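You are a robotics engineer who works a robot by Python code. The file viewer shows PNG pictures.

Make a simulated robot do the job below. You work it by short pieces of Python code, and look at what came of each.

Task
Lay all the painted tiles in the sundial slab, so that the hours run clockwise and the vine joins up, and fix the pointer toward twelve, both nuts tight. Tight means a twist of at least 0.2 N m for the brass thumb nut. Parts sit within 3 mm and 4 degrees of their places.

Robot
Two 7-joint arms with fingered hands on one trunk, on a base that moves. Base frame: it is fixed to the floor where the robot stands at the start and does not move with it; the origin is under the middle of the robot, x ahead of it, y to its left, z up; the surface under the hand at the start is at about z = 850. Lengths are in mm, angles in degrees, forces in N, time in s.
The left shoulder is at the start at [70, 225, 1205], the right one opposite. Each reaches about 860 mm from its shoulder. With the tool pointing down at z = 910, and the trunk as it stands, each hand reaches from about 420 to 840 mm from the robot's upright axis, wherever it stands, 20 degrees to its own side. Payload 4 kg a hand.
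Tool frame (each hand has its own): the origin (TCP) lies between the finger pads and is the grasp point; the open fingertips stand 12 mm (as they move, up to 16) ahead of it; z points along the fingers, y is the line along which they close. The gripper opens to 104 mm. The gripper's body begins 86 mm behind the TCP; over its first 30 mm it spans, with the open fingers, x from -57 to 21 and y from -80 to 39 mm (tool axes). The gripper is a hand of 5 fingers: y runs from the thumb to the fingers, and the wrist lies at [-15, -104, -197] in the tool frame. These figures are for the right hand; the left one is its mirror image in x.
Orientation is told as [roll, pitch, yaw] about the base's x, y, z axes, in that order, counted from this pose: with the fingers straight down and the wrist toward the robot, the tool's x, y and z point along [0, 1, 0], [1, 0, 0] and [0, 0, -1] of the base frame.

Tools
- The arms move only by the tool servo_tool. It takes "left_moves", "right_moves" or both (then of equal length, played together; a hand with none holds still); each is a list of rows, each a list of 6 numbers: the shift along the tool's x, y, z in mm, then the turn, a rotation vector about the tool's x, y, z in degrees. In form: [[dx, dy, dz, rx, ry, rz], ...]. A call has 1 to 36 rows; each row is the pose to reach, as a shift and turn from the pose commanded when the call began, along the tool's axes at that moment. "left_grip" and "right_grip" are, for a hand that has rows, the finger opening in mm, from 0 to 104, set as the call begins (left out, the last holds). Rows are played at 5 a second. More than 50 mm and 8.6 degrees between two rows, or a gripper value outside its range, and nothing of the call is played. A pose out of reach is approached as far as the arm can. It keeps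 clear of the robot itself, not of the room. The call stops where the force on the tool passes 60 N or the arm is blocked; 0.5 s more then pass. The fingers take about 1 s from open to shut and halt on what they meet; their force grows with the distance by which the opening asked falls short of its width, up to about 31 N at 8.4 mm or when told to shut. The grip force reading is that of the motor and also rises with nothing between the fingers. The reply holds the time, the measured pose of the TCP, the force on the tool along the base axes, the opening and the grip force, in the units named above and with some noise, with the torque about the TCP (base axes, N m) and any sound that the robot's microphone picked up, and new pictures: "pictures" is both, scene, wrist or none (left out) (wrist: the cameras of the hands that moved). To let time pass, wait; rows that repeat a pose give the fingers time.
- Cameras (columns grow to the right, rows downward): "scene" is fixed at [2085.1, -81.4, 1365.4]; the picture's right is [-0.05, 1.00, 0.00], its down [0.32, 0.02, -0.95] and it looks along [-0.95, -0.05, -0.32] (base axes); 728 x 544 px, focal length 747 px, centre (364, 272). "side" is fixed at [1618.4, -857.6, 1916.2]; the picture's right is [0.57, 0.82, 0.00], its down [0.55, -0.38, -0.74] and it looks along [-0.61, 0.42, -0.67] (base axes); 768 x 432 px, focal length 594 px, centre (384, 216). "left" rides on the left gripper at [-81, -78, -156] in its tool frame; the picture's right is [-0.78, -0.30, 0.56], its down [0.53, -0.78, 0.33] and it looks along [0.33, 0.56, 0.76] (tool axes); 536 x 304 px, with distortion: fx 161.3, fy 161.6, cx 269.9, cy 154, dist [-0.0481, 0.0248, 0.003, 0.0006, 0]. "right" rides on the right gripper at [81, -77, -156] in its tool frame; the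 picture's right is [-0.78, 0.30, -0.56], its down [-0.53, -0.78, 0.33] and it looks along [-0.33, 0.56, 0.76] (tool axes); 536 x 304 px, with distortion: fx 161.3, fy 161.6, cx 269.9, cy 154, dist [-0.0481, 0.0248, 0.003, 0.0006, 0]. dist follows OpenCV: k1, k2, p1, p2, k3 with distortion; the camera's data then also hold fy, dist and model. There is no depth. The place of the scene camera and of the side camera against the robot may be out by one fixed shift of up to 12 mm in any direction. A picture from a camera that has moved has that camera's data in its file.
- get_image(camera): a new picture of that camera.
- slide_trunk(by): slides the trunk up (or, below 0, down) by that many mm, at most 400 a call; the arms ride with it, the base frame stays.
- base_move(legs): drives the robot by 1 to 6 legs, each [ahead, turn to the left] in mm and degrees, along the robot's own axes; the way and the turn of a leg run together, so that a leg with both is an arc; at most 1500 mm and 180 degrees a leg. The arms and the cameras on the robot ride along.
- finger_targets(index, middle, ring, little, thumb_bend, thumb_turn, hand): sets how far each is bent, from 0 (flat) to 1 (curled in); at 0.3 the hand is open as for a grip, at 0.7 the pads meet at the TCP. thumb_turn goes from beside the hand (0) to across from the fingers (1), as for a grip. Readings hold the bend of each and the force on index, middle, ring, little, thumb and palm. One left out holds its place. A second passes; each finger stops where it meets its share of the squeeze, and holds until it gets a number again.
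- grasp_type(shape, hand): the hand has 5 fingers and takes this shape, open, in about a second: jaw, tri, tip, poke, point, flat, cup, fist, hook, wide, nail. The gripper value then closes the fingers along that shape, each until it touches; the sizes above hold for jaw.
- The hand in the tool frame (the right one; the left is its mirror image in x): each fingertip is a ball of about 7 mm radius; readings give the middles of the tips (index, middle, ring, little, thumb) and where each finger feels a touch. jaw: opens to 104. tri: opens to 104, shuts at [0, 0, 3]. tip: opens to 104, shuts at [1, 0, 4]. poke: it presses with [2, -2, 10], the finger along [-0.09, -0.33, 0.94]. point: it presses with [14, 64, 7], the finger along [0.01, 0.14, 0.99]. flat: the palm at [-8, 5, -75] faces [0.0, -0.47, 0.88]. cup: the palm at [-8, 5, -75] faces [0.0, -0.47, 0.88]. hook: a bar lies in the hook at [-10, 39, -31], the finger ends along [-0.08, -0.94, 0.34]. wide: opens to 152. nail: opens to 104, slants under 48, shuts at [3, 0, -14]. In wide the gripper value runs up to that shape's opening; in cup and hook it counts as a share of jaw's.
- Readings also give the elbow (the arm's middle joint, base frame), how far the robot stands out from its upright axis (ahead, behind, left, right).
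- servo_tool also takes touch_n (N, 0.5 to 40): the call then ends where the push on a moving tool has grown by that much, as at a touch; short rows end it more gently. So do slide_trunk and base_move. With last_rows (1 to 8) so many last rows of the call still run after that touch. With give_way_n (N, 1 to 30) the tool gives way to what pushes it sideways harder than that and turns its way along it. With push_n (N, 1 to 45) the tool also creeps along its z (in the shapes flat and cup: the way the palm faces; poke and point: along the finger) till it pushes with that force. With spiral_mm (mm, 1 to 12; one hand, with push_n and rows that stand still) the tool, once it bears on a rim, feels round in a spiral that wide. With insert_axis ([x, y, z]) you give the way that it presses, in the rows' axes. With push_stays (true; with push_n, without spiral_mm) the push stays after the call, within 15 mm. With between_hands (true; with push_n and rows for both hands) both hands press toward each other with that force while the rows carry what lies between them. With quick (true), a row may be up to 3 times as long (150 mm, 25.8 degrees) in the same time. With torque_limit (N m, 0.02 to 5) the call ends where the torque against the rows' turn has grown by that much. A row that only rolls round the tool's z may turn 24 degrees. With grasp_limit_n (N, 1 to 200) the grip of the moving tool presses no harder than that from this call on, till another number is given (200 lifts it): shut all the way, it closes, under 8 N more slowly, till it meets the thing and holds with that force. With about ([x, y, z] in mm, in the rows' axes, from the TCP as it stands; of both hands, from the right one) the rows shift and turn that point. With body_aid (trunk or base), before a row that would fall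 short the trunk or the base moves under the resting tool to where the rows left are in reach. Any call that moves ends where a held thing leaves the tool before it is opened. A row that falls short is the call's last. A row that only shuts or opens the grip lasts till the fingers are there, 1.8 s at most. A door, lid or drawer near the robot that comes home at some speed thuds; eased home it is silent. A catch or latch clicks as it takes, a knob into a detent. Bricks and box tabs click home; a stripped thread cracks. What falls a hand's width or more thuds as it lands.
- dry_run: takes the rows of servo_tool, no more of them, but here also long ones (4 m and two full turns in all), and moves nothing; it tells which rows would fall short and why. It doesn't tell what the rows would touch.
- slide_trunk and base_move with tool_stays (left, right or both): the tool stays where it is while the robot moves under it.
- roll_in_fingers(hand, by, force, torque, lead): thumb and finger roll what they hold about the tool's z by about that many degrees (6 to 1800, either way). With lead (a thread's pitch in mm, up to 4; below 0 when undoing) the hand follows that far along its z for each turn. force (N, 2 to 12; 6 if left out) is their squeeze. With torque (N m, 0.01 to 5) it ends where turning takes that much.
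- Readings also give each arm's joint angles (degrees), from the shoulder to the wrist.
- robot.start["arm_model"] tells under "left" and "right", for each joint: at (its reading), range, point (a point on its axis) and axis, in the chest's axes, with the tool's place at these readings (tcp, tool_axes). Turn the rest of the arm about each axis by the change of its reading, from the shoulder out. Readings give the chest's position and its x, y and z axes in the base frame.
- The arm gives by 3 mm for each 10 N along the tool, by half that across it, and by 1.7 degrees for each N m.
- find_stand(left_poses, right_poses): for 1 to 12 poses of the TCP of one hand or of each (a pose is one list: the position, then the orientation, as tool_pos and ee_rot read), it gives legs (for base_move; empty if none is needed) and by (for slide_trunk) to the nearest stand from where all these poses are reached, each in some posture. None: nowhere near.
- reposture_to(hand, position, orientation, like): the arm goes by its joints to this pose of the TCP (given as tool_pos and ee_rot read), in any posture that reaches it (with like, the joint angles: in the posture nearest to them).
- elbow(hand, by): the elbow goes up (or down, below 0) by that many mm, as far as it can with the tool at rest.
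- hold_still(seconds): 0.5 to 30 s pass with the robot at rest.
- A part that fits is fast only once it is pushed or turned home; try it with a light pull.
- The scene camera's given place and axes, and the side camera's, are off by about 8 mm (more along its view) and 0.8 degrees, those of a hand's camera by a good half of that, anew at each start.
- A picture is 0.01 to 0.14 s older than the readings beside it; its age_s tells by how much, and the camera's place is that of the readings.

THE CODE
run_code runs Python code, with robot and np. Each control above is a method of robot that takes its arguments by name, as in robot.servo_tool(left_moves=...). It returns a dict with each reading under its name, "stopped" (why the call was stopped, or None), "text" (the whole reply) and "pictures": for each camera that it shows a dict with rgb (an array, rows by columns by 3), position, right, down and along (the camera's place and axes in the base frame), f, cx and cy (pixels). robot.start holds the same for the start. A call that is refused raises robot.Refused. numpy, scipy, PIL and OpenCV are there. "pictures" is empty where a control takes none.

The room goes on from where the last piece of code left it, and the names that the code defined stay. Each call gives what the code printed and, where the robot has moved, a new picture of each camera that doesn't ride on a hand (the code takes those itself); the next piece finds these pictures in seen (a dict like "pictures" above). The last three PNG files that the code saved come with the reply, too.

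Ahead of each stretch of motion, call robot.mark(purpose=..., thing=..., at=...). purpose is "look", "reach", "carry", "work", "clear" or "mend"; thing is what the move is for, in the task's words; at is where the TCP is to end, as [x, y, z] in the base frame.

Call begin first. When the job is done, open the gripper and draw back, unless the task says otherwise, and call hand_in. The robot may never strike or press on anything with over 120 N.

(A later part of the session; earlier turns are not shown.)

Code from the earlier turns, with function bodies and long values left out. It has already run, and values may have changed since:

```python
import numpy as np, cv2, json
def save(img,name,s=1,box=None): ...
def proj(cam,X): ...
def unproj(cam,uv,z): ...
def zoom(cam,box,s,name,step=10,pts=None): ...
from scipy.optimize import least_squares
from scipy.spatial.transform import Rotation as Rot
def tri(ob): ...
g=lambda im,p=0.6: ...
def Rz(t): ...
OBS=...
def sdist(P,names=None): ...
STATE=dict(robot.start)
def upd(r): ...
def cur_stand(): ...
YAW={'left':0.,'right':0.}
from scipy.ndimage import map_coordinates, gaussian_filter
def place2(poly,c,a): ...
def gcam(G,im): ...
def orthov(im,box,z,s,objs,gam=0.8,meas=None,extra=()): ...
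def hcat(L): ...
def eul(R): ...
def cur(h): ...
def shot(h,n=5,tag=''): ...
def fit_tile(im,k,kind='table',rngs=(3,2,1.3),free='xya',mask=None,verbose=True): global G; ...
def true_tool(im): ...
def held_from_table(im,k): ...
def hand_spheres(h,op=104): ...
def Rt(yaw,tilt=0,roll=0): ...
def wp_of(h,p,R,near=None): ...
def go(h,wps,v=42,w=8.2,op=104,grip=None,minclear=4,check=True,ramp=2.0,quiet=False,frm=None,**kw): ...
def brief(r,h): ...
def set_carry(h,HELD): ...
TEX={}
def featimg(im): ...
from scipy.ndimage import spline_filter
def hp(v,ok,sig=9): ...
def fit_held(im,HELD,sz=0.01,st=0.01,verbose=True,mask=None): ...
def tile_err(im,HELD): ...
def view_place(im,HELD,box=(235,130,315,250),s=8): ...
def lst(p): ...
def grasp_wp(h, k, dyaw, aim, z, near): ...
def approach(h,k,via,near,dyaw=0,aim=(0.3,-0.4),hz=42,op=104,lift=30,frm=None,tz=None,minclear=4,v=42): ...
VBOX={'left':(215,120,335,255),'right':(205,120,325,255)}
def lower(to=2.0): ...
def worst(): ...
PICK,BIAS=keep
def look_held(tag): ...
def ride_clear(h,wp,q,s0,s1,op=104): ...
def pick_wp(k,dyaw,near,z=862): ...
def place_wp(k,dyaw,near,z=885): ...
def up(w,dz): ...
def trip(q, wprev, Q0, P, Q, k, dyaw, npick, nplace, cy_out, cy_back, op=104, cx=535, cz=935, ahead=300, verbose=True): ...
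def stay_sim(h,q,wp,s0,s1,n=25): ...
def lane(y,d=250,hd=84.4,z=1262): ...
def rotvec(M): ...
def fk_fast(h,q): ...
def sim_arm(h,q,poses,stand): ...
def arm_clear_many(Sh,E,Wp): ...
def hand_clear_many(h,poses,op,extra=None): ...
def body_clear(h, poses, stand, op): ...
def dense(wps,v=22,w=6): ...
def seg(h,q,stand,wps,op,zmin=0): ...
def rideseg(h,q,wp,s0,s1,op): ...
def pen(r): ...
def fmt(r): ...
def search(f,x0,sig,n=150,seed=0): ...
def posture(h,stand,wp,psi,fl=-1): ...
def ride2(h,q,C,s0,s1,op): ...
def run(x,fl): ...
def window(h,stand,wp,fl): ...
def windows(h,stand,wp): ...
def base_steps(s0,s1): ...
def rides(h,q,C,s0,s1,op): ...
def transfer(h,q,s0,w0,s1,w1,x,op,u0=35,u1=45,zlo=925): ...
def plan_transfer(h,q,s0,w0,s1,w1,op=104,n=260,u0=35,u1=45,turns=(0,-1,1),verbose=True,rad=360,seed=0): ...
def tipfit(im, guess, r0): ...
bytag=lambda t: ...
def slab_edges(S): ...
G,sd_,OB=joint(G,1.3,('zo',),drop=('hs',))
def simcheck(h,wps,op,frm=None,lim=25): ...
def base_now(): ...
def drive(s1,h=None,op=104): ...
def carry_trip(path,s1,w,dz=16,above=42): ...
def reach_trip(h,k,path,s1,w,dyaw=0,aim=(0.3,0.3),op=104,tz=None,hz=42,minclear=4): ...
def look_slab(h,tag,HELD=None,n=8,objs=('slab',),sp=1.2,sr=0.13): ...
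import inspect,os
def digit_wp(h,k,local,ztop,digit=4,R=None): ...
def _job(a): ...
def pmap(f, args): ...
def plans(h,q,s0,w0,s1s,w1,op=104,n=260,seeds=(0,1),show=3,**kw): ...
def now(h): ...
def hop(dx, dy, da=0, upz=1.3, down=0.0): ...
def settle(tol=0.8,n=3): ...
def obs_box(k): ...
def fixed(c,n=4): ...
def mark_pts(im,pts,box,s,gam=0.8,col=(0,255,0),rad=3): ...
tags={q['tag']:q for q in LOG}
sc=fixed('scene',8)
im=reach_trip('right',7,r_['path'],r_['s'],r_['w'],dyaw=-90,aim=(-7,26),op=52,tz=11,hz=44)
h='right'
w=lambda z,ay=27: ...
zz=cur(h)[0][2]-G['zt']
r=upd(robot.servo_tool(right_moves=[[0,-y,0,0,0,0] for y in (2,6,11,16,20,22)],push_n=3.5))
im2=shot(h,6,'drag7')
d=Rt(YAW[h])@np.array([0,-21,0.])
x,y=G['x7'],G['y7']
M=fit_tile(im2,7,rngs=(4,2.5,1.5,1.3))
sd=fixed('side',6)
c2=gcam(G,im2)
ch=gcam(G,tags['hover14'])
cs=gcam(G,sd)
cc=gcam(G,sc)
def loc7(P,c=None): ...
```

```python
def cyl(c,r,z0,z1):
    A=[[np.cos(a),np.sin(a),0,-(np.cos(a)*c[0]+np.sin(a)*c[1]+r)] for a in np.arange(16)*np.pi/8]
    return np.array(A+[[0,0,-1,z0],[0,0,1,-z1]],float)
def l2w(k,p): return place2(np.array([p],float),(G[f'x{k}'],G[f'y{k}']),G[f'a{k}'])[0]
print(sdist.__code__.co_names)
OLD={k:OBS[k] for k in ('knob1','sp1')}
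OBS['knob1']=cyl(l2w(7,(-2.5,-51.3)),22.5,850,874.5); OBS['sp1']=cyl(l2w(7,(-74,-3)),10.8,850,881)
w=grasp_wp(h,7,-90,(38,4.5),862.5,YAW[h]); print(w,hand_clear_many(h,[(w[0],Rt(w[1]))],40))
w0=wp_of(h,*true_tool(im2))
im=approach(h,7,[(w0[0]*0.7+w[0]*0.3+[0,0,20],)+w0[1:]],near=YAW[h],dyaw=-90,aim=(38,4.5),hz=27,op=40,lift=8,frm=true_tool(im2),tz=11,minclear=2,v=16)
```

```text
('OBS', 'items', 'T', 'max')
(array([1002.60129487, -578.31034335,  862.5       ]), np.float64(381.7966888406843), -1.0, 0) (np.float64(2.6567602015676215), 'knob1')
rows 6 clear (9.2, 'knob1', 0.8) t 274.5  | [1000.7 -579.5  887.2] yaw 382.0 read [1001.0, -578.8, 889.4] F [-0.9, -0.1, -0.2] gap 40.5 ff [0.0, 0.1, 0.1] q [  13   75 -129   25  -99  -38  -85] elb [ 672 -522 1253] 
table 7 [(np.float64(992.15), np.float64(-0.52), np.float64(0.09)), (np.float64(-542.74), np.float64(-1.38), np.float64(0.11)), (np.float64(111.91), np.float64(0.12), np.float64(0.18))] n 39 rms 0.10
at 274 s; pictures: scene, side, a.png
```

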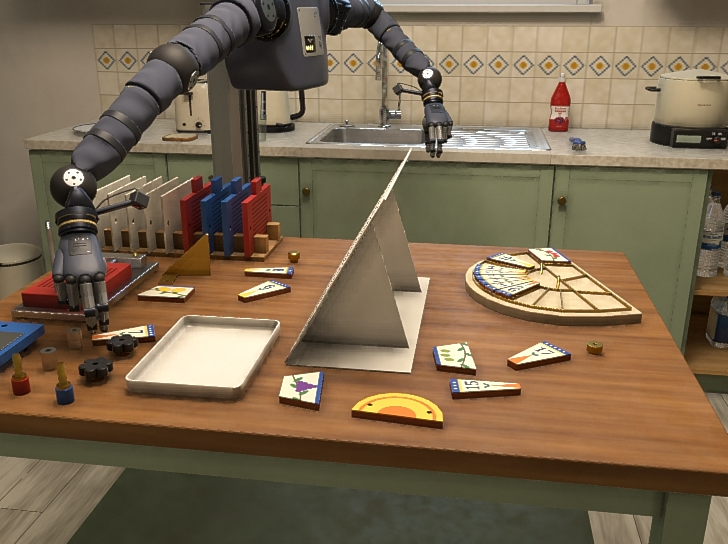

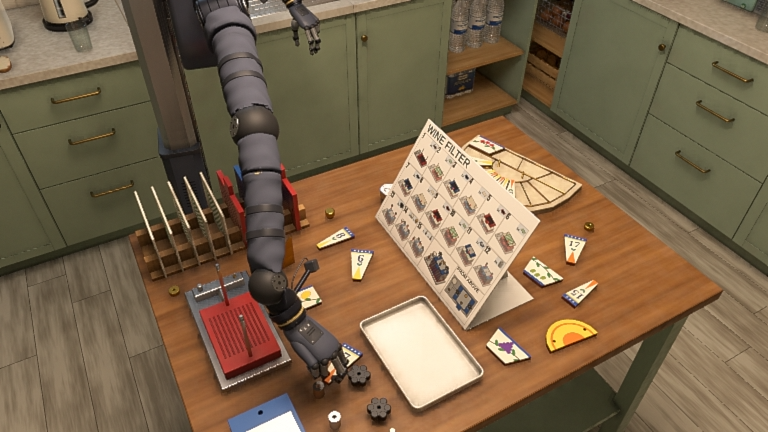

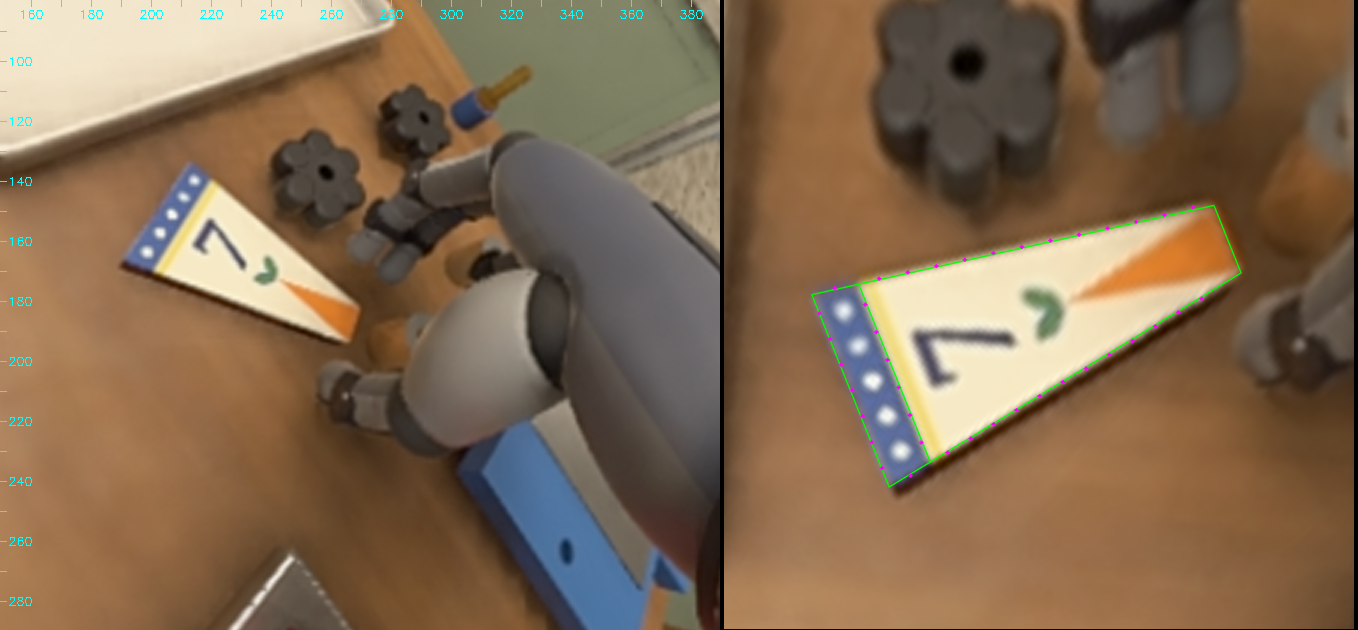

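```python
OBS['knob1']=cyl(l2w(7,(-2.5,-51.3)),22.5,850,874.5); OBS['sp1']=cyl(l2w(7,(-74,-3)),10.8,850,881)
robot.mark(purpose='reach',thing='hour tile 7',at=lst(grasp_wp(h,7,-90,(38.5,4.5),863,YAW[h])[0]))
w=lambda z:grasp_wp(h,7,-90,(38.5,4.8),z,YAW[h])
r=go(h,[w(879),w(863.5)],v=4.6,ramp=1.3,touch_n=2.0,frm=true_tool(im),op=40,minclear=0,check=True)
zz=cur(h)[0][2]-G['zt']; print(zz,r.get('right_touch'))
assert zz<15
r=upd(robot.servo_tool(right_moves=[[0]*6]*2,right_grip=8,grasp_limit_n=14)); brief(r,h); print(r.get('right_touch'))
im3=shot(h,4,'pinch7'); save(zoom(g(im3['rgb'],0.7),(180,90,350,240),6,None),'a.png')
```

```text
Traceback (most recent call last):
  File "code116", line 4, in <module>
    r=go(h,[w(879),w(863.5)],v=4.6,ramp=1.3,touch_n=2.0,frm=true_tool(im),op=40,minclear=0,check=True)
  File "code35", line 46, in go
    if 'every row is in reach' not in d['text']: raise Exception(d['text'])
                                                 ^^^^^^^^^^^^^^^^^^^^^^^^^^
Exception: right hand would fall short: row 5, 6 (row 5: the arm is stretched; short by 6.0 mm and 0.0 degrees; the last pose is in reach with the trunk moved by -150.0 mm; with body_aid the robot looks for a place from which the rows are in reach)
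right fingertips at the last pose, as now bent (base frame): [[1025.0, -560.0, 861.0], [1031.0, -576.0, 861.0], [1005.0, -605.0, 920.0], [1008.0, -617.0, 926.0], [977.0, -589.0, 862.0]]
at 274 s; pictures: scene, side
```

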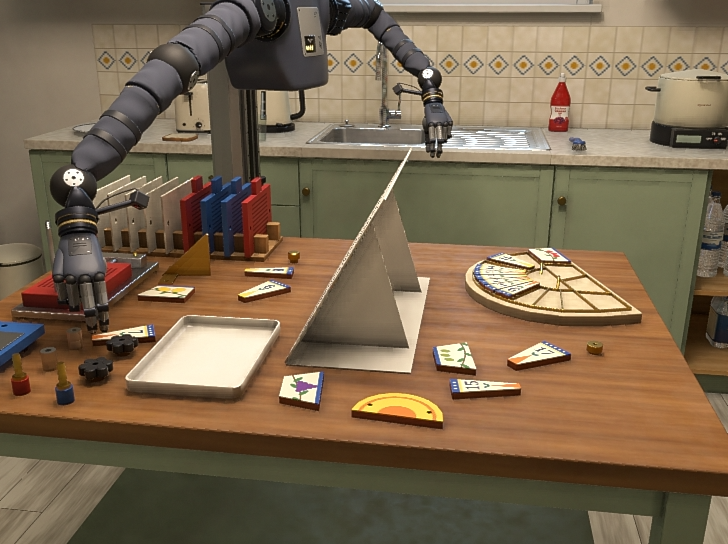

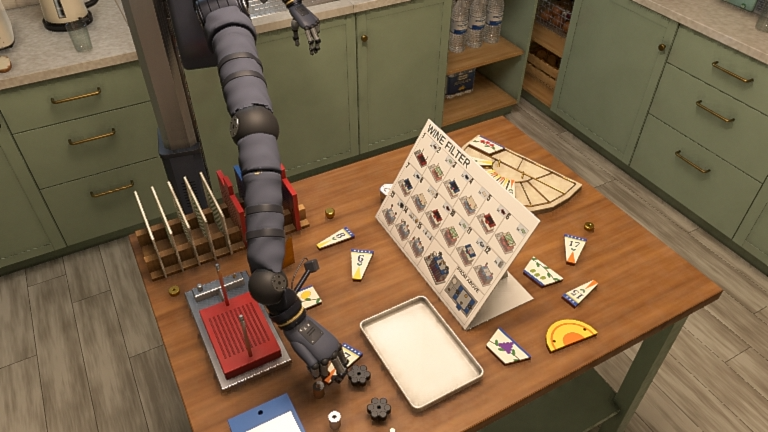

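```python
p,R=true_tool(im); print(p,w(879)[0]-p, eul(R), w(879)[1:])
if np.linalg.norm((w(879)[0]-p)[:2])>0.9:
    r=go(h,[w(p[2]-2)],v=4,ramp=1,frm=(p,R),op=40,minclear=0,check=True)
    im=shot(h,6,'hover7c'); fit_tile(im,7,rngs=(2.5,1.5,1.3)); p,R=true_tool(im); print(p,w(879)[0]-p)
```

```text
[1000.70922906 -579.4884999   887.17457687] [ 1.35527421 -0.76136066 -8.17457687] [-0.09 -0.77 22.01] (np.float64(381.9146423158485), -1.0, 0)
rows 1 clear (10.0, 'knob1', 0.0) t 274.9  | [1003.8 -579.8  884.5] yaw 381.9 read [1003.1, -578.5, 887.0] F [1.1, 0.5, 0.1] gap 40.5 ff [0.0, 0.1, 0.0] q [  10   74 -129   22  -98  -38  -83] elb [ 669 -524 1245] 
table 7 [(np.float64(993.23), np.float64(1.09), np.float64(0.09)), (np.float64(-543.05), np.float64(-0.31), np.float64(0.11)), (np.float64(111.81), np.float64(-0.1), np.float64(0.18))] n 39 rms 0.11
[1003.78929041 -579.76533718  884.49574799] [-0.70447772 -0.81166914 -5.49574799]
at 275 s; pictures: scene, side
```

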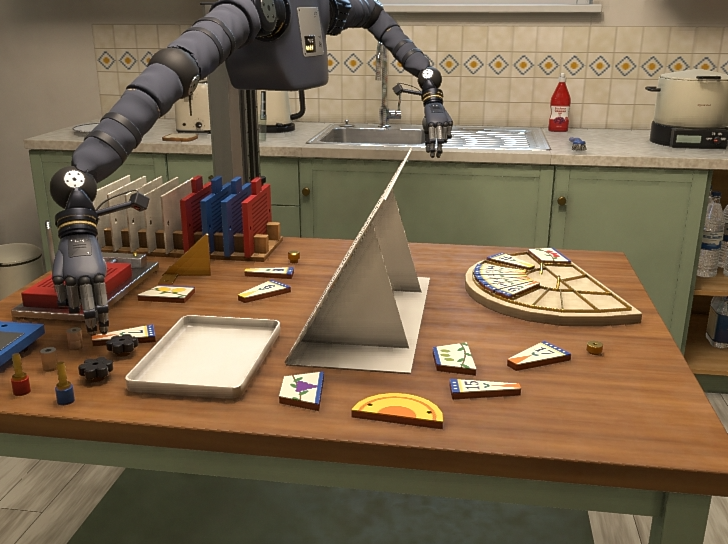

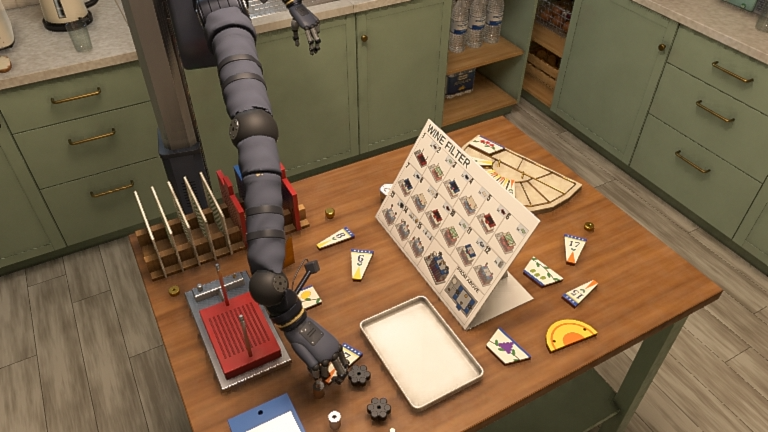

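```python
r=upd(robot.slide_trunk(by=-22,touch_n=2.0)); brief(r,h); print(r.get('right_touch'))
zz=cur(h)[0][2]-G['zt']; print(zz)
assert zz<14.5
r=upd(robot.servo_tool(right_moves=[[0]*6]*2,right_grip=8,grasp_limit_n=14)); brief(r,h); print(r.get('right_touch'))
im3=shot(h,4,'pinch7'); save(zoom(g(im3['rgb'],0.7),(180,90,350,240),6,None),'a.png')
```

```text
t 276.8  | [1003.7 -579.1  862.3] yaw 381.9 read [1003.2, -578.1, 864.5] F [-0.8, 0.3, -0.6] gap 40.5 ff [0.0, 0.1, 0.1] q [   9   73 -130   20  -98  -39  -81] elb [ 668 -526 1220] 
None
10.802447551151658
t 278.3  | [1003.7 -579.2  861.9] yaw 381.9 read [1003.1, -578.2, 864.1] F [-0.7, 0.4, 0.5] gap 17.2 ff [7.4, 5.3, 12.8] q [   9   73 -130   20  -98  -39  -81] elb [ 668 -526 1220] 
[[9.0, 10.8, 4.0], [-7.6, 8.7, 3.3], None, None, [0.0, -11.3, 2.5]]
at 278 s; pictures: scene, side, a.png
```

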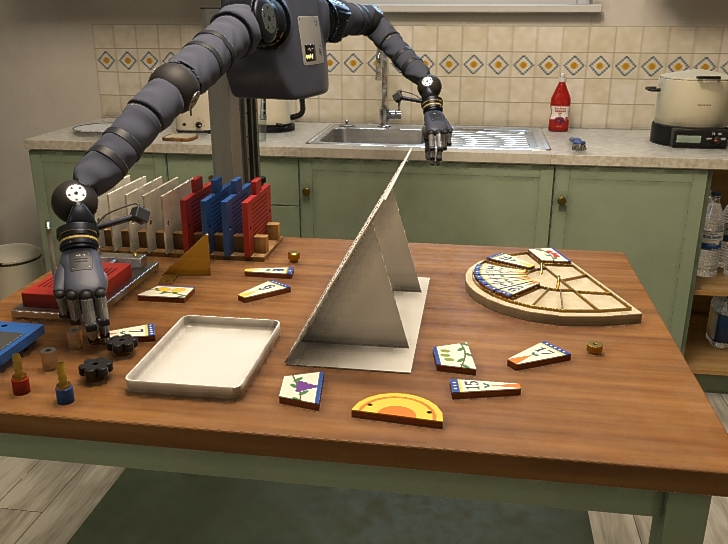

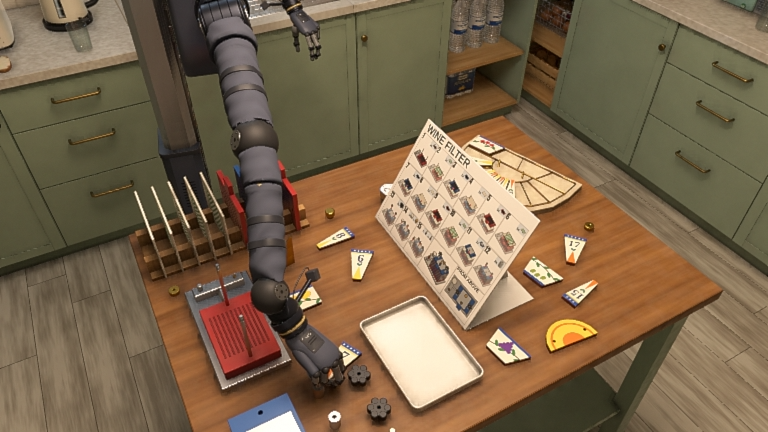

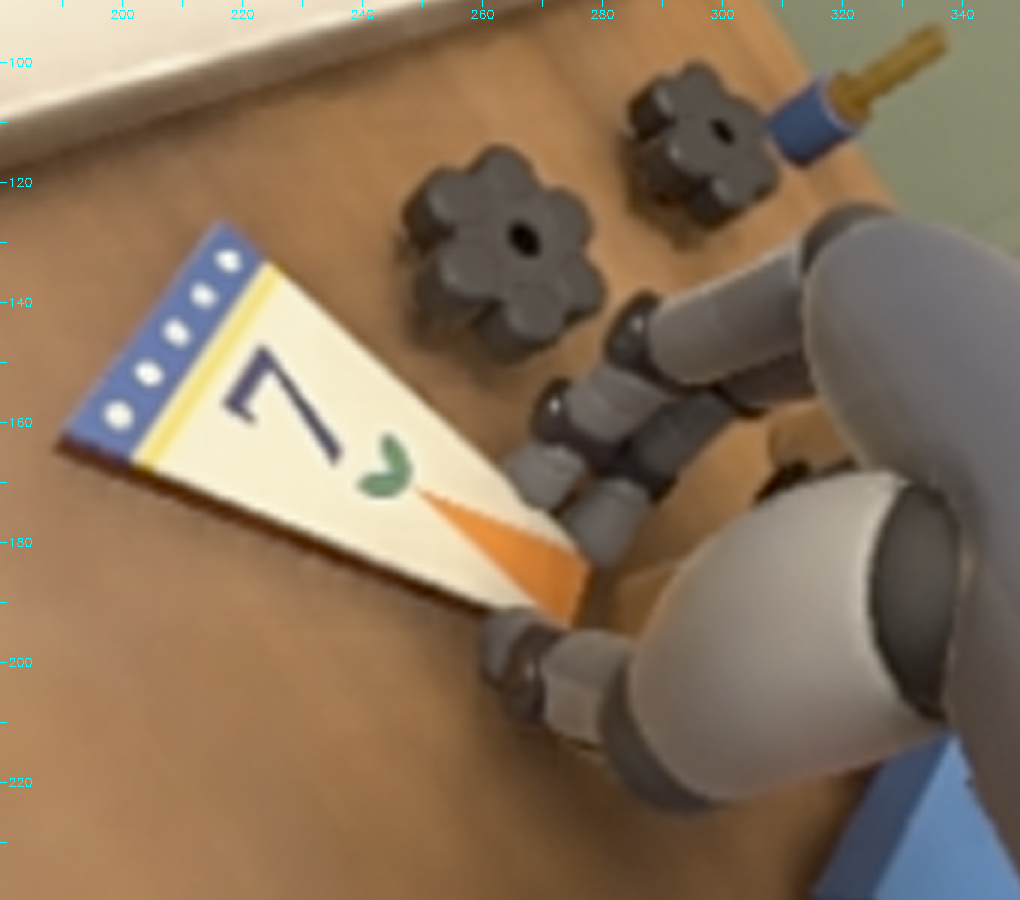

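```python
print('plate corner',unproj(gcam(G,im),(247,264),866))
p,R=cur(h); robot.mark(purpose='work',thing='hour tile 7',at=lst(p+R@np.array([11,-21,0])))
d=R@np.array([11,-21,0.]); d[2]=0.3
r=go(h,[wp_of(h,p+d,R)],v=7,ramp=1.5,frm=(p,R),op=20,minclear=0)
im4=shot(h,6,'drawn7'); dd=R@np.array([11,-26,0.]); G['x7']+=dd[0]; G['y7']+=dd[1]
M=fit_tile(im4,7,rngs=(5,3,1.5,1.3)); x,y=G['x7'],G['y7']
save(hcat([zoom(g(im4['rgb'],0.8),(150,80,390,290),3,None),orthov(im4,(x-75,x+75,y-75,y+75),G['zt']+G['th'],4.2,[('table',7)],0.8,[M])]),'a.png')
w=grasp_wp(h,7,-90,(-7,0),863,YAW[h]); print(w,hand_clear_many(h,[(w[0],Rt(w[1]))],52))
```

```text
plate corner [ 932.32005693 -621.52928648  866.        ]
rows 5 clear (7.9, 'rod2', 0.5) t 279.7  | [ 979.5 -579.3  864.5] yaw 381.8 read [978.4, -577.5, 865.2] F [0.1, -0.2, -0.7] gap 16.1 ff [7.2, 5.0, 12.3] q [  19   82 -126   40  -97  -34 -100] elb [ 679 -525 1269] 
table 7 [(np.float64(965.25), np.float64(0.24), np.float64(0.09)), (np.float64(-542.16), np.float64(0.36), np.float64(0.09)), (np.float64(110.69), np.float64(-1.13), np.float64(0.2))] n 38 rms 0.09
(array([ 962.77572753, -535.60657932,  863.        ]), np.float64(380.6885563741209), -1.0, 0) (np.float64(7.316509355313315), 'knob1')
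at 280 s; pictures: scene, side, a.png
```

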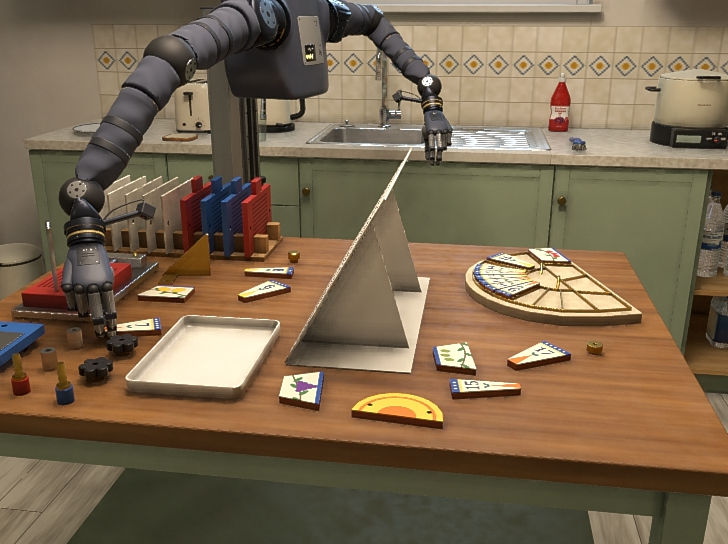

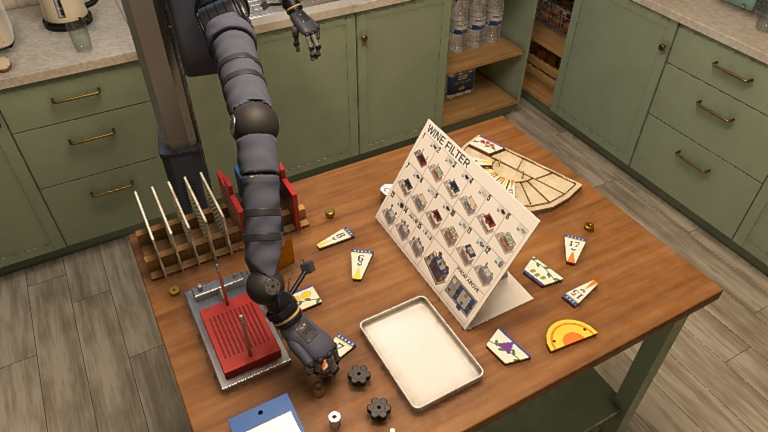

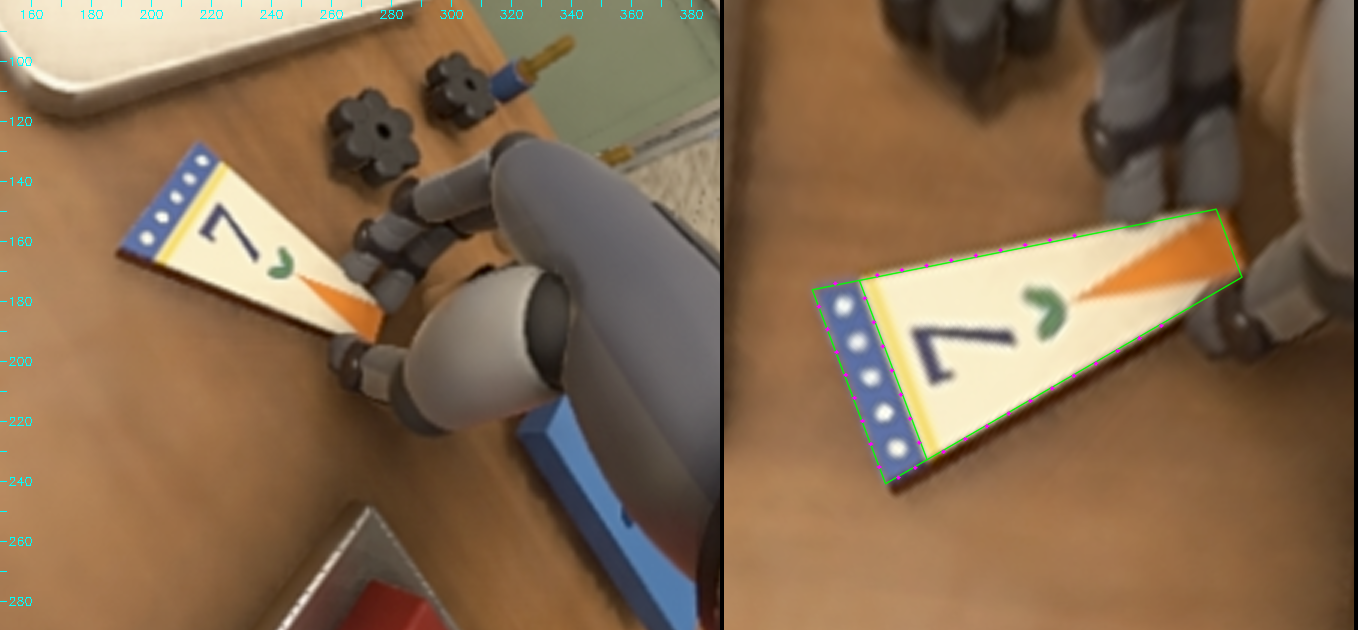

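```python
def grab_tile(force=14,minclear=2,ask=None,hi=20,check=False):
    h,k,op,im=PICK['h'],PICK['k'],PICK['op'],PICK['im']; z=G['zt']+PICK['tz']
    w=lambda z:grasp_wp(h,k,PICK['dyaw'],PICK['aim'],z,YAW[h])
    r=go(h,([w(z+hi)] if hi else [])+[w(z-4)],v=4.6,ramp=1.3,touch_n=2.5,frm=true_tool(im),op=op,minclear=minclear,check=check)
    zz=cur(h)[0][2]-G['zt']
    if not r['stopped'] or abs(zz-PICK['tz'])>3.0: raise Exception(f'touch at {zz:.1f} {r.get(h+"_touch")}')
    return close_tile(force,ask)
def close_tile(force=14,ask=None):
    h,k,op=PICK['h'],PICK['k'],PICK['op']
    r=upd(robot.servo_tool(**{h+'_moves':[[0]*6]*2,h+'_grip':op-26 if ask is None else ask},grasp_limit_n=force)); brief(r,h); print(r.get(h+'_touch'))
    imc=shot(h,6,f'closed{k}'); H=held_from_table(imc,k); print('z by pose %.2f'%H[1][2],end=' '); H[1][2]=0.35*H[1][2]+0.65*(PICK['tz']-9.8); H=fit_held(imc,H); H=fit_held(imc,H,sz=0.5); print('in tool',np.round(H[1],2))
    f=r[h+'_finger forces']
    if f[4]<0.6*force or min(f[0],f[1])<1.0: print('WEAK GRIP')
    PICK['H']=H; PICK['imc']=imc; set_carry(h,H); return H
robot.mark(purpose='reach',thing='hour tile 7',at=lst(w[0]))
p,R=true_tool(im4); w0=wp_of(h,p,R); w1=grasp_wp(h,7,-90,(-7,0),868,YAW[h])
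r=upd(robot.servo_tool(right_moves=[[0]*6]*2,right_grip=52))
r=go(h,[(w0[0]*0.6+w1[0]*0.4+[0,0,1.5],)+w0[1:],w1],v=11,ramp=1.5,frm=(p,R),op=52,minclear=2)
im=shot(h,6,'hover7d'); M=fit_tile(im,7,rngs=(3,2,1.3)); PICK.update(aim=(-7,0),op=52,tz=11,im=im,dyaw=-90)
H=grab_tile(ask=20,hi=0)
save(zoom(g(PICK['imc']['rgb'],0.8),(190,110,340,250),6,None),'b.png')
```

```text
rows 6 clear (6.9, 'knob1', 0.71) t 282.9  | [ 963.9 -534.5  866.4] yaw 381.0 read [963.2, -531.8, 868.2] F [-0.8, -0.5, -0.5] gap 52.1 ff [0.1, 0.0, 0.0] q [  29   89 -118   55  -98  -22 -114] elb [ 680 -532 1307] 
table 7 [(np.float64(964.55), np.float64(-0.7), np.float64(0.21)), (np.float64(-542.69), np.float64(-0.53), np.float64(0.15)), (np.float64(110.57), np.float64(-0.12), np.float64(0.42))] n 24 rms 0.13
rows 2 clear (7.4, 'knob1', 0.0) t 284.3 stopped in row 2 (right hand): the force on the tool changed by as much as was asked; the  | [ 961.1 -534.9  861.5] yaw 380.5 read [961.4, -533.5, 862.7] F [-0.6, -0.2, 0.0] gap 52.1 ff [0.0, 0.0, 0.6] q [  28   88 -119   54  -95  -22 -114] elb [ 687 -532 1304] 
t 285.8  | [ 961.1 -534.8  861.5] yaw 380.5 read [961.4, -533.3, 862.8] F [0.1, -0.9, 0.3] gap 30.8 ff [8.0, 4.9, 14.3] q [  28   88 -119   54  -95  -22 -114] elb [ 687 -532 1304] 
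[[10.1, 16.8, 4.1], [-7.8, 14.9, 3.0], None, None, [0.8, -21.0, 3.8]]
z by pose -0.01 held fit closed7 dx dy dz da dpitch droll [ 1.44  1.44  0.    2.05  0.   -0.  ] ncc 0.988 n 3006
held fit closed7 dx dy dz da dpitch droll [ 0.17  0.25  0.45 -0.03 -0.   -0.  ] ncc 0.989 n 3160
in tool [-7.04 -1.21  0.3 ]
at 286 s; pictures: scene, side, b.png
```

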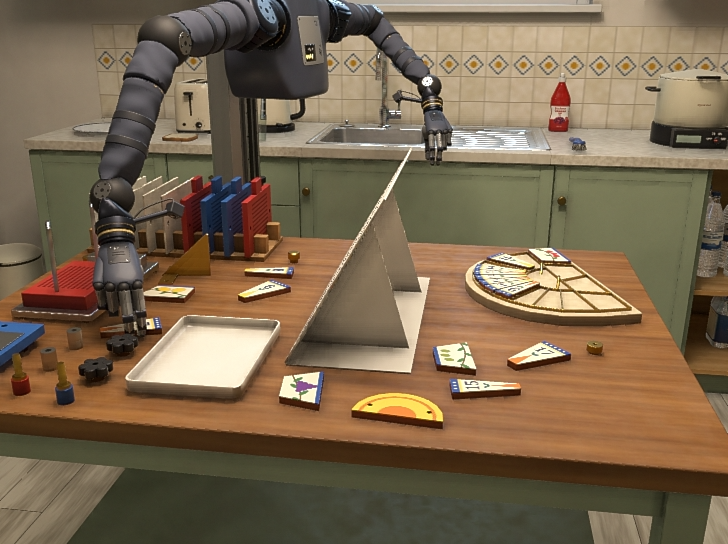

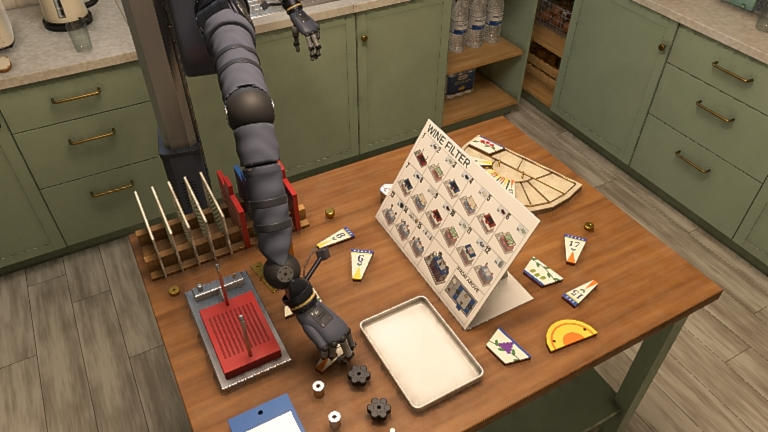

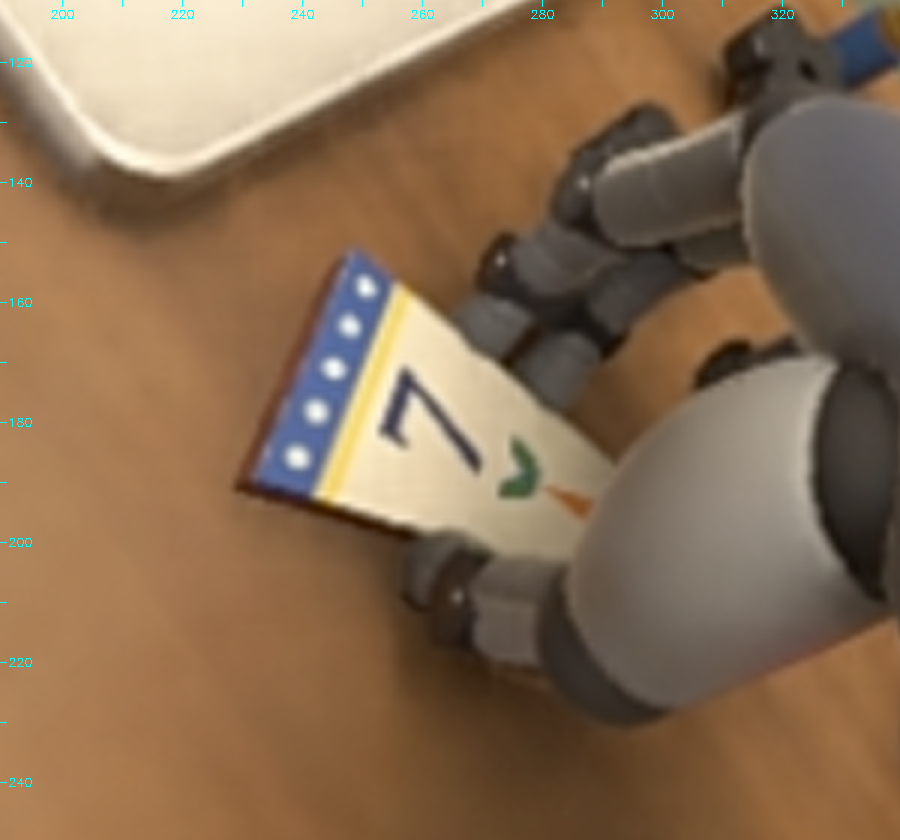

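```python
PICK['op']=46
zc2=cur_stand()[3]; print(zc2)
RB=plans(*now('right'),[lane(0,hd=84.4,z=zc2),lane(-60,hd=84.4,z=zc2),lane(-30,hd=84.4,z=zc2),lane(20,hd=72,z=zc2)],place_wp(7,-90,0),op=40,n=300,seeds=(0,),show=4,u0=45)
```

```text
1333.5
[174, 0, 84, 1334] cost 45 yaw 381->252 [917, -393, 992, 365, 542, -315, 963, 261, 626, 284, 991, 241]
    m12(J6) arm 60 rod2 hand 27 racktab body 194 err 1 dq 12 n 18 q [67, 75, -101, 123, -88, 95, 40]
    m90(J0) arm 57 card hand 27 racktab body 99 err 0 dq 0 n 9 q [67, 75, -101, 123, -88, 95, 40]
    m16(J6) arm 124 card hand 44 stud1 body 202 err 1 dq 5 n 12 q [59, 79, -105, 66, -78, 85, -5]
[176, 20, 72, 1334] cost 47 yaw 381->252 [795, -353, 1005, 361, 495, -262, 936, 308, 663, 187, 978, 276]
    m15(J6) arm 60 rod2 hand 37 knob1 body 139 err 1 dq 21 n 19 q [79, 50, -121, 126, -104, 97, 27]
    m90(J0) arm 73 card hand 54 cap body 99 err 0 dq 0 n 11 q [79, 50, -121, 126, -104, 97, 27]
    m16(J6) arm 114 card hand 46 stud1 body 155 err 1 dq 6 n 11 q [74, 64, -118, 62, -78, 87, -4]
[168, -60, 84, 1334] cost 47 yaw 381->252 [853, -343, 954, 399, 551, -209, 997, 283, 591, 270, 954, 300]
    m12(J5) arm 60 rod2 hand 33 knob1 body 218 err 1 dq 11 n 22 q [89, 57, -116, 112, -84, 100, 25]
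    m90(J0) arm 84 card hand 34 card body 99 err 0 dq 0 n 8 q [89, 57, -116, 112, -84, 100, 25]
    m15(J6) arm 116 card hand 33 stud1 body 235 err 1 dq 6 n 11 q [71, 68, -120, 52, -69, 86, -9]
[171, -30, 84, 1334] cost 52 yaw 381->252 [922, -464, 997, 319, 493, -299, 983, 210, 655, 323, 928, 245]
    m13(J6) arm 60 rod2 hand 26 rack body 156 err 1 dq 17 n 23 q [71, 84, -102, 124, -70, 73, 73]
    m90(J0) arm 60 card hand 52 rack body 99 err 0 dq 0 n 9 q [71, 84, -102, 124, -70, 73, 73]
    m19(J6) arm 117 card hand 108 stud2 body 170 err 1 dq 5 n 15 q [63, 74, -108, 60, -76, 87, -6]
at 286 s; pictures: none, as the robot has not moved
```

```python
r_=RB[0]; e=carry_trip(r_['path'],r_['s'],r_['w'])
```

```text
rows 22 clear (15.4, 'knob1', 0.0) t 290.8  | [ 542.7 -312.9  962.5] yaw 260.3 read [543.4, -312.5, 963.8] F [0.0, -0.5, 0.4] gap 28.6 ff [7.3, 4.7, 12.1] q [  68   75 -102  123  -88   94   41] elb [ 697 -441 1292] 
legs [[0, 11.8], [439.9, 0]] -> [176.1, 2.8, 84.2]  edge dist 248
   sim m17(J6) arm 127 card hand 96 stud2 body 202 err 1 dq 5 n 12 q [61, 82, -105, 67, -78, 85, -4]
rows 14 clear (13.7, 'stud1', 0.92) t 298.0  | [830.4 172.6 897.9] yaw 250.2 read [829.8, 173.4, 898.6] F [-0.2, 0.4, -0.5] gap 28.6 ff [8.0, 4.5, 12.6] q [ 56  82 -99  68 -79  86  -4] elb [ 736   74 1297] 
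pose fit hoverP7 n 71 rms 0.12 tool [828.8 174.1 897.5] [-3.0000e-02 -9.2000e-01 -1.1001e+02] shift [-1.6  1.5 -0.4] sd [0.43 0.38 0.32 0.1  0.1  0.09]
held fit hoverP7 dx dy dz da dpitch droll [ 5.48 -2.72 -0.28  0.3   0.68  0.76] ncc 0.985 n 3152
   err (array([-0.81,  2.75, 16.94]), array([0.08, 0.22, 0.02]))
at 298 s; pictures: scene, side, b.png
```

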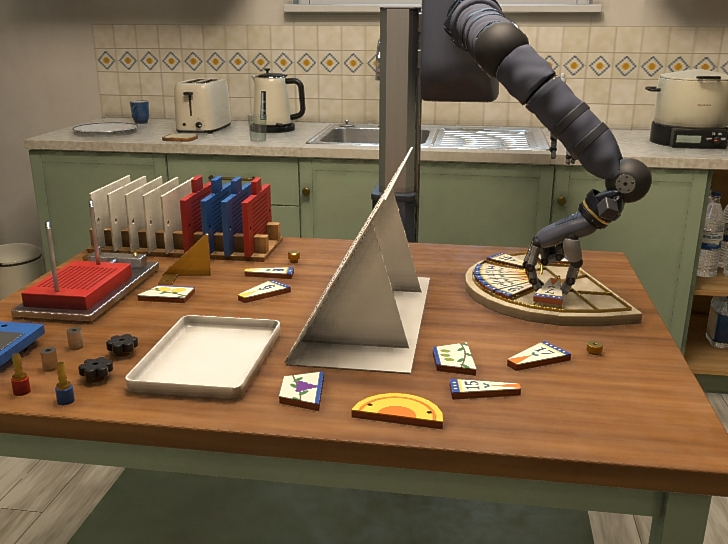

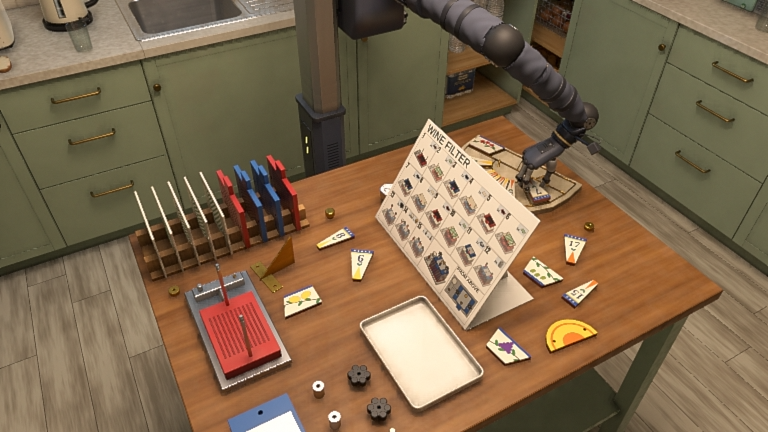

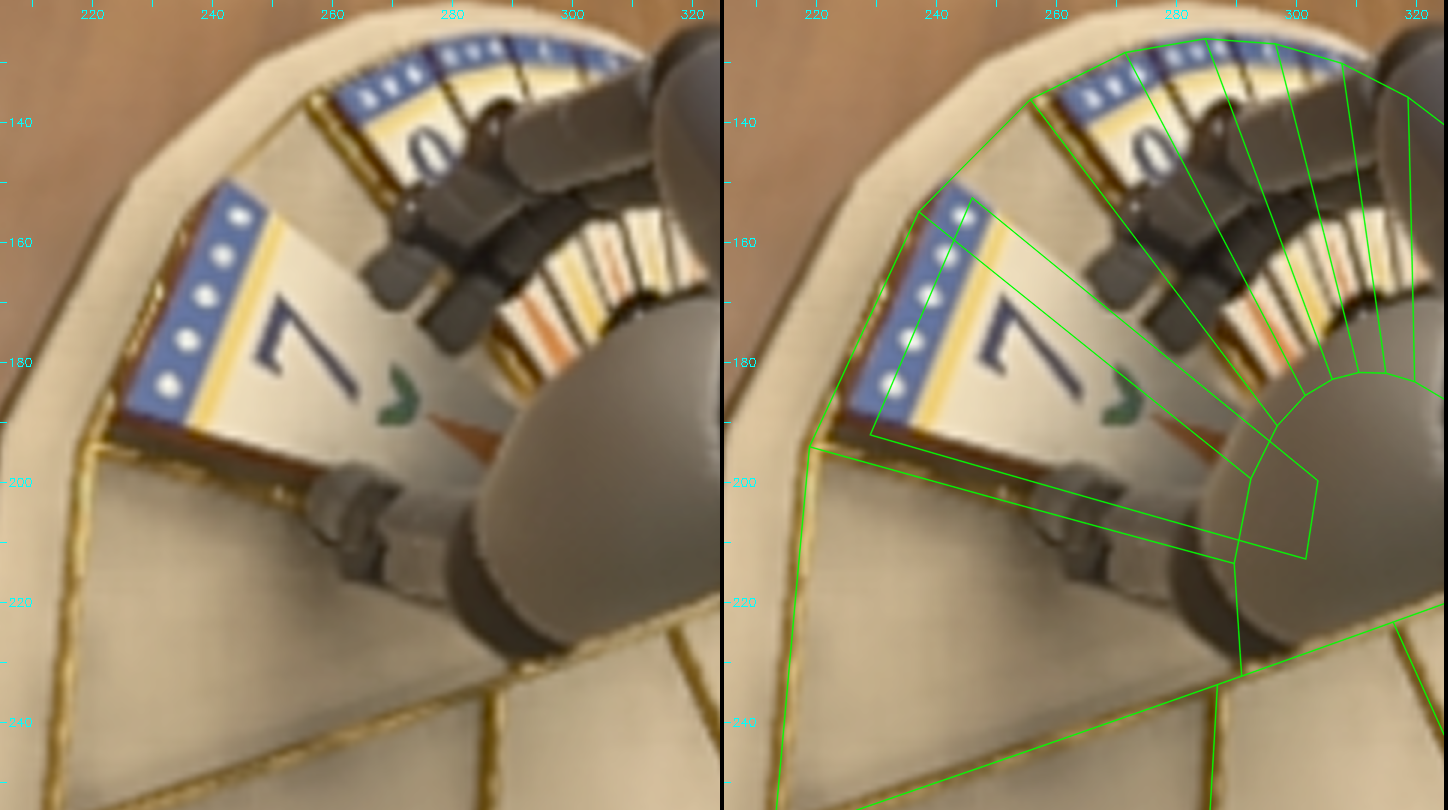

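```python
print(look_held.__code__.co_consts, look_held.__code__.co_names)
im=PICK['im']; H=PICK['H']; print(np.round(H[1],2))
H0=(H[0],H[1]+H[2]@np.array([5.5,-2.7,0]),H[2])
H1=fit_held(im,H0); H1=fit_held(im,H1); H2=fit_held(im,H1,sz=0.5,st=2); print(np.round(H1[1],2),np.round(H2[1],2))
PICK['H']=H1; e=look_held('hoverP7b'); print(np.round(PICK['H'][1],2))
```

```text
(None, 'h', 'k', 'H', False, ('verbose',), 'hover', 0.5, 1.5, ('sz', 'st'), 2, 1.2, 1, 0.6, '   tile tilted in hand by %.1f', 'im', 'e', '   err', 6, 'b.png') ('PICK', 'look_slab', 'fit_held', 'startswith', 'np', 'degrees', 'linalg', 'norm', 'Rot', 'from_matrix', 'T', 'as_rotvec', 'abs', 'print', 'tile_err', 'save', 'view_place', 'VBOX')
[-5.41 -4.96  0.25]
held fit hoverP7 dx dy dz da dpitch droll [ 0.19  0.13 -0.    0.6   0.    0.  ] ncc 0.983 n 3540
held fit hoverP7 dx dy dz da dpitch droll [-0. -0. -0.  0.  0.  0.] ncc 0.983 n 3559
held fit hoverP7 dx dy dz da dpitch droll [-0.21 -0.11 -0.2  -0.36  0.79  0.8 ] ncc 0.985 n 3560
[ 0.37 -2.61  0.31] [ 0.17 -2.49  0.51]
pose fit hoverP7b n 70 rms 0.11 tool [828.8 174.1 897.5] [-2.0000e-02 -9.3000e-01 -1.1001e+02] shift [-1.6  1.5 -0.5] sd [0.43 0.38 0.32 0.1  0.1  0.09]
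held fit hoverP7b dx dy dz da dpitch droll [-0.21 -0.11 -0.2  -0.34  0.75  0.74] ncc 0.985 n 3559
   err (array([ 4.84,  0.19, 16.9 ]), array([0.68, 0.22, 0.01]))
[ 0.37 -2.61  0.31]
at 298 s; pictures: b.png
```

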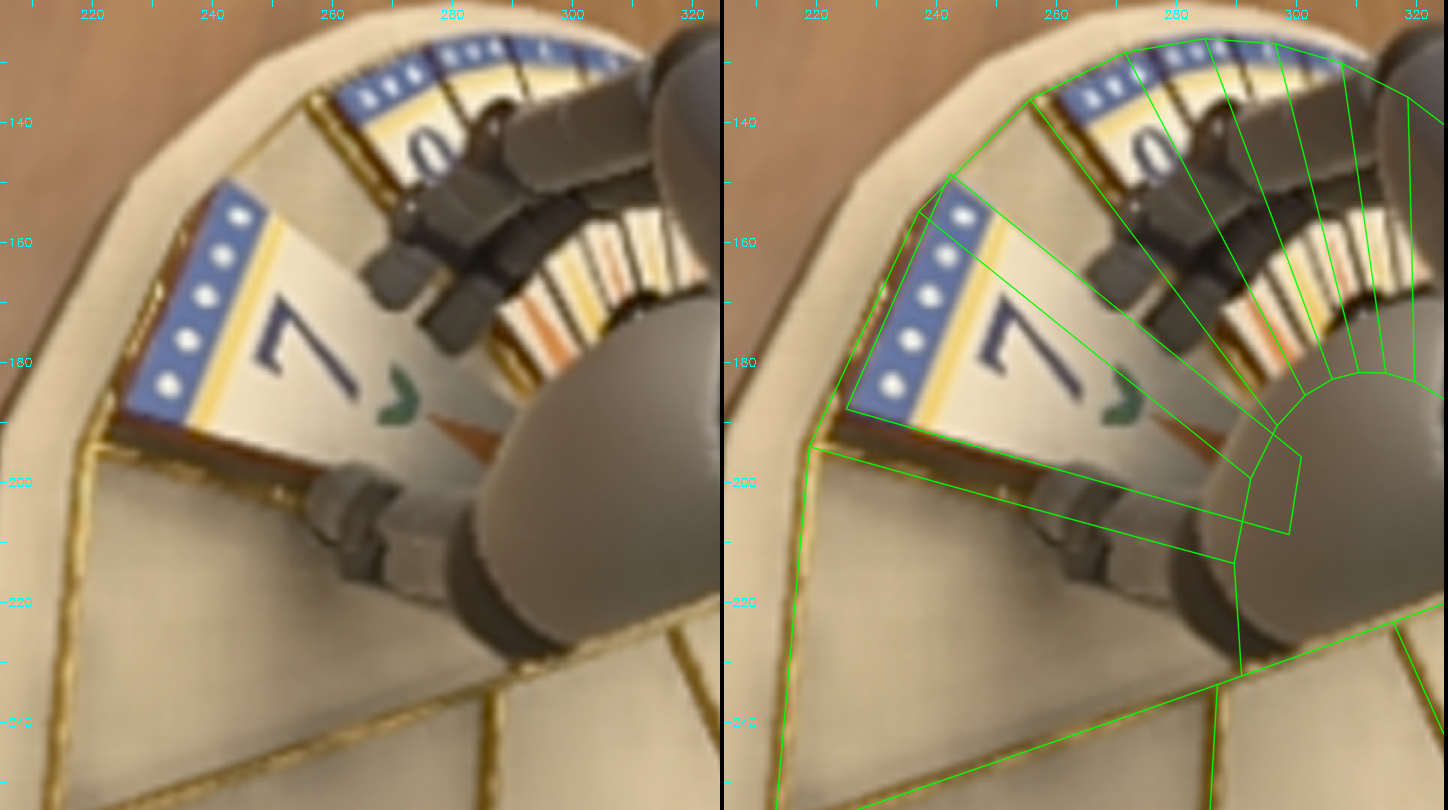

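```python
NCC=[0]
def fit_held(im,HELD,sz=0.01,st=0.01,verbose=True,mask=None):
    k,pt,Rh=HELD; T=TEX[k]; cam=gcam(G,im); p,R=true_tool(im); L3=np.concatenate([T['L'],np.zeros(T['L'].shape[:2]+(1,))],-1)
    f=featimg(im); F=[spline_filter(f[...,c],3,mode='nearest') for c in range(3)]
    def pose(x): return pt+Rh@x[:3],Rh@Rot.from_euler('zyx',x[3:],degrees=True).as_matrix()
    def uvs(x): a,B=pose(x); return proj(cam,p+(a+L3@B.T)@R.T)
    m=im.get('mask0',im['mask']) if mask is None else mask; q=np.round(uvs(np.zeros(6))).astype(int); ins=(q[...,0]>=0)&(q[...,0]<536)&(q[...,1]>=0)&(q[...,1]<304)
    ok=T['ok']&ins&(m[np.clip(q[...,1],0,303),np.clip(q[...,0],0,535)]==0)
    ref=hp(T['val'],ok)[ok].ravel(); ref=ref/ref.std(); sg=np.array([3,3,sz,3,st,st])
    def res(x):
        uv=uvs(x); v=np.stack([map_coordinates(F[c],[uv[...,1],uv[...,0]],order=3,prefilter=False,mode='nearest') for c in range(3)],-1)
        v=hp(v,ok)[ok].ravel(); return np.concatenate([(v/v.std()-ref)*0.35,x/sg])
    s=least_squares(res,np.zeros(6),diff_step=None,x_scale=np.minimum(sg,1)); e=s.fun[:-6]/0.35; NCC[0]=1-0.5*np.mean(e**2)
    if verbose: print('held fit',im['tag'],'dx dy dz da dpitch droll',np.round(s.x,2),'ncc %.3f'%NCC[0],'n',ok.sum())
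    return (k,)+pose(s.x)
def refit_held(im,H):
    H1=fit_held(im,H,verbose=False); n1=NCC[0]
    if n1<0.93:
        for d in ((4,0),(-4,0),(0,4),(0,-4),(8,0)):
            H2=fit_held(im,(H[0],H[1]+H[2]@np.array([d[0],d[1],0.]),H[2]),verbose=False)
            if NCC[0]>n1: H1,n1=H2,NCC[0]
        H1=fit_held(im,H1,verbose=False)
    return H1,n1
def look_held(tag):
    h,k=PICK['h'],PICK['k']; im=look_slab(h,tag,PICK['H']); H0=PICK['H']; H,n1=refit_held(im,H0)
    if tag.startswith('hover'):
        H2=fit_held(im,H,sz=0.5,st=1.5); t=np.degrees(np.linalg.norm(Rot.from_matrix(H[2].T@H2[2]).as_rotvec()[:2]))
        if t>1.6 or abs(H2[1][2]-H[1][2])>0.7: print('   tile tilted in hand by %.1f'%t); H=H2
    PICK['H']=H; set_carry(h,H); PICK['im']=im; e=tile_err(im,H); PICK['e']=e; print('   ncc %.3f slid'%n1,np.round(H[1]-H0[1],1),'err',e)
    save(view_place(im,H,VBOX[h],6),'b.png'); return e
BIAS['right']=(0.1,0.3,0)
lower(); print(worst(),STATE['right_touch'])
```

```text
rows 8 clear (6.7, 'stud1', 0.0) t 300.2 stopped in row 8 (right hand): the force on the tool changed by as much as was asked; the  | [826.6 174.2 884.8] yaw 249.6 read [826.4, 174.5, 886.6] F [0.5, -1.1, 1.0] gap 28.5 ff [8.1, 4.8, 12.9] q [  61   80 -107   67  -77   84   -3] elb [ 735   81 1291] 
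pose fit touchP7 n 71 rms 0.12 tool [824.6 175.6 885.1] [ 2.0000e-02 -9.0000e-01 -1.1054e+02] shift [-2.   1.4  0.3] sd [0.4  0.35 0.29 0.09 0.09 0.09]
   ncc 0.982 slid [-0.1 -0.1 -0. ] err (array([0.32, 0.38, 4.56]), array([1.17, 0.17, 0.04]))
1.5417956809364552 [[9.1, 16.2, 4.1], [-7.7, 14.0, 3.6], None, None, [-0.1, -19.1, 2.3]]
at 300 s; pictures: scene, side, b.png
```

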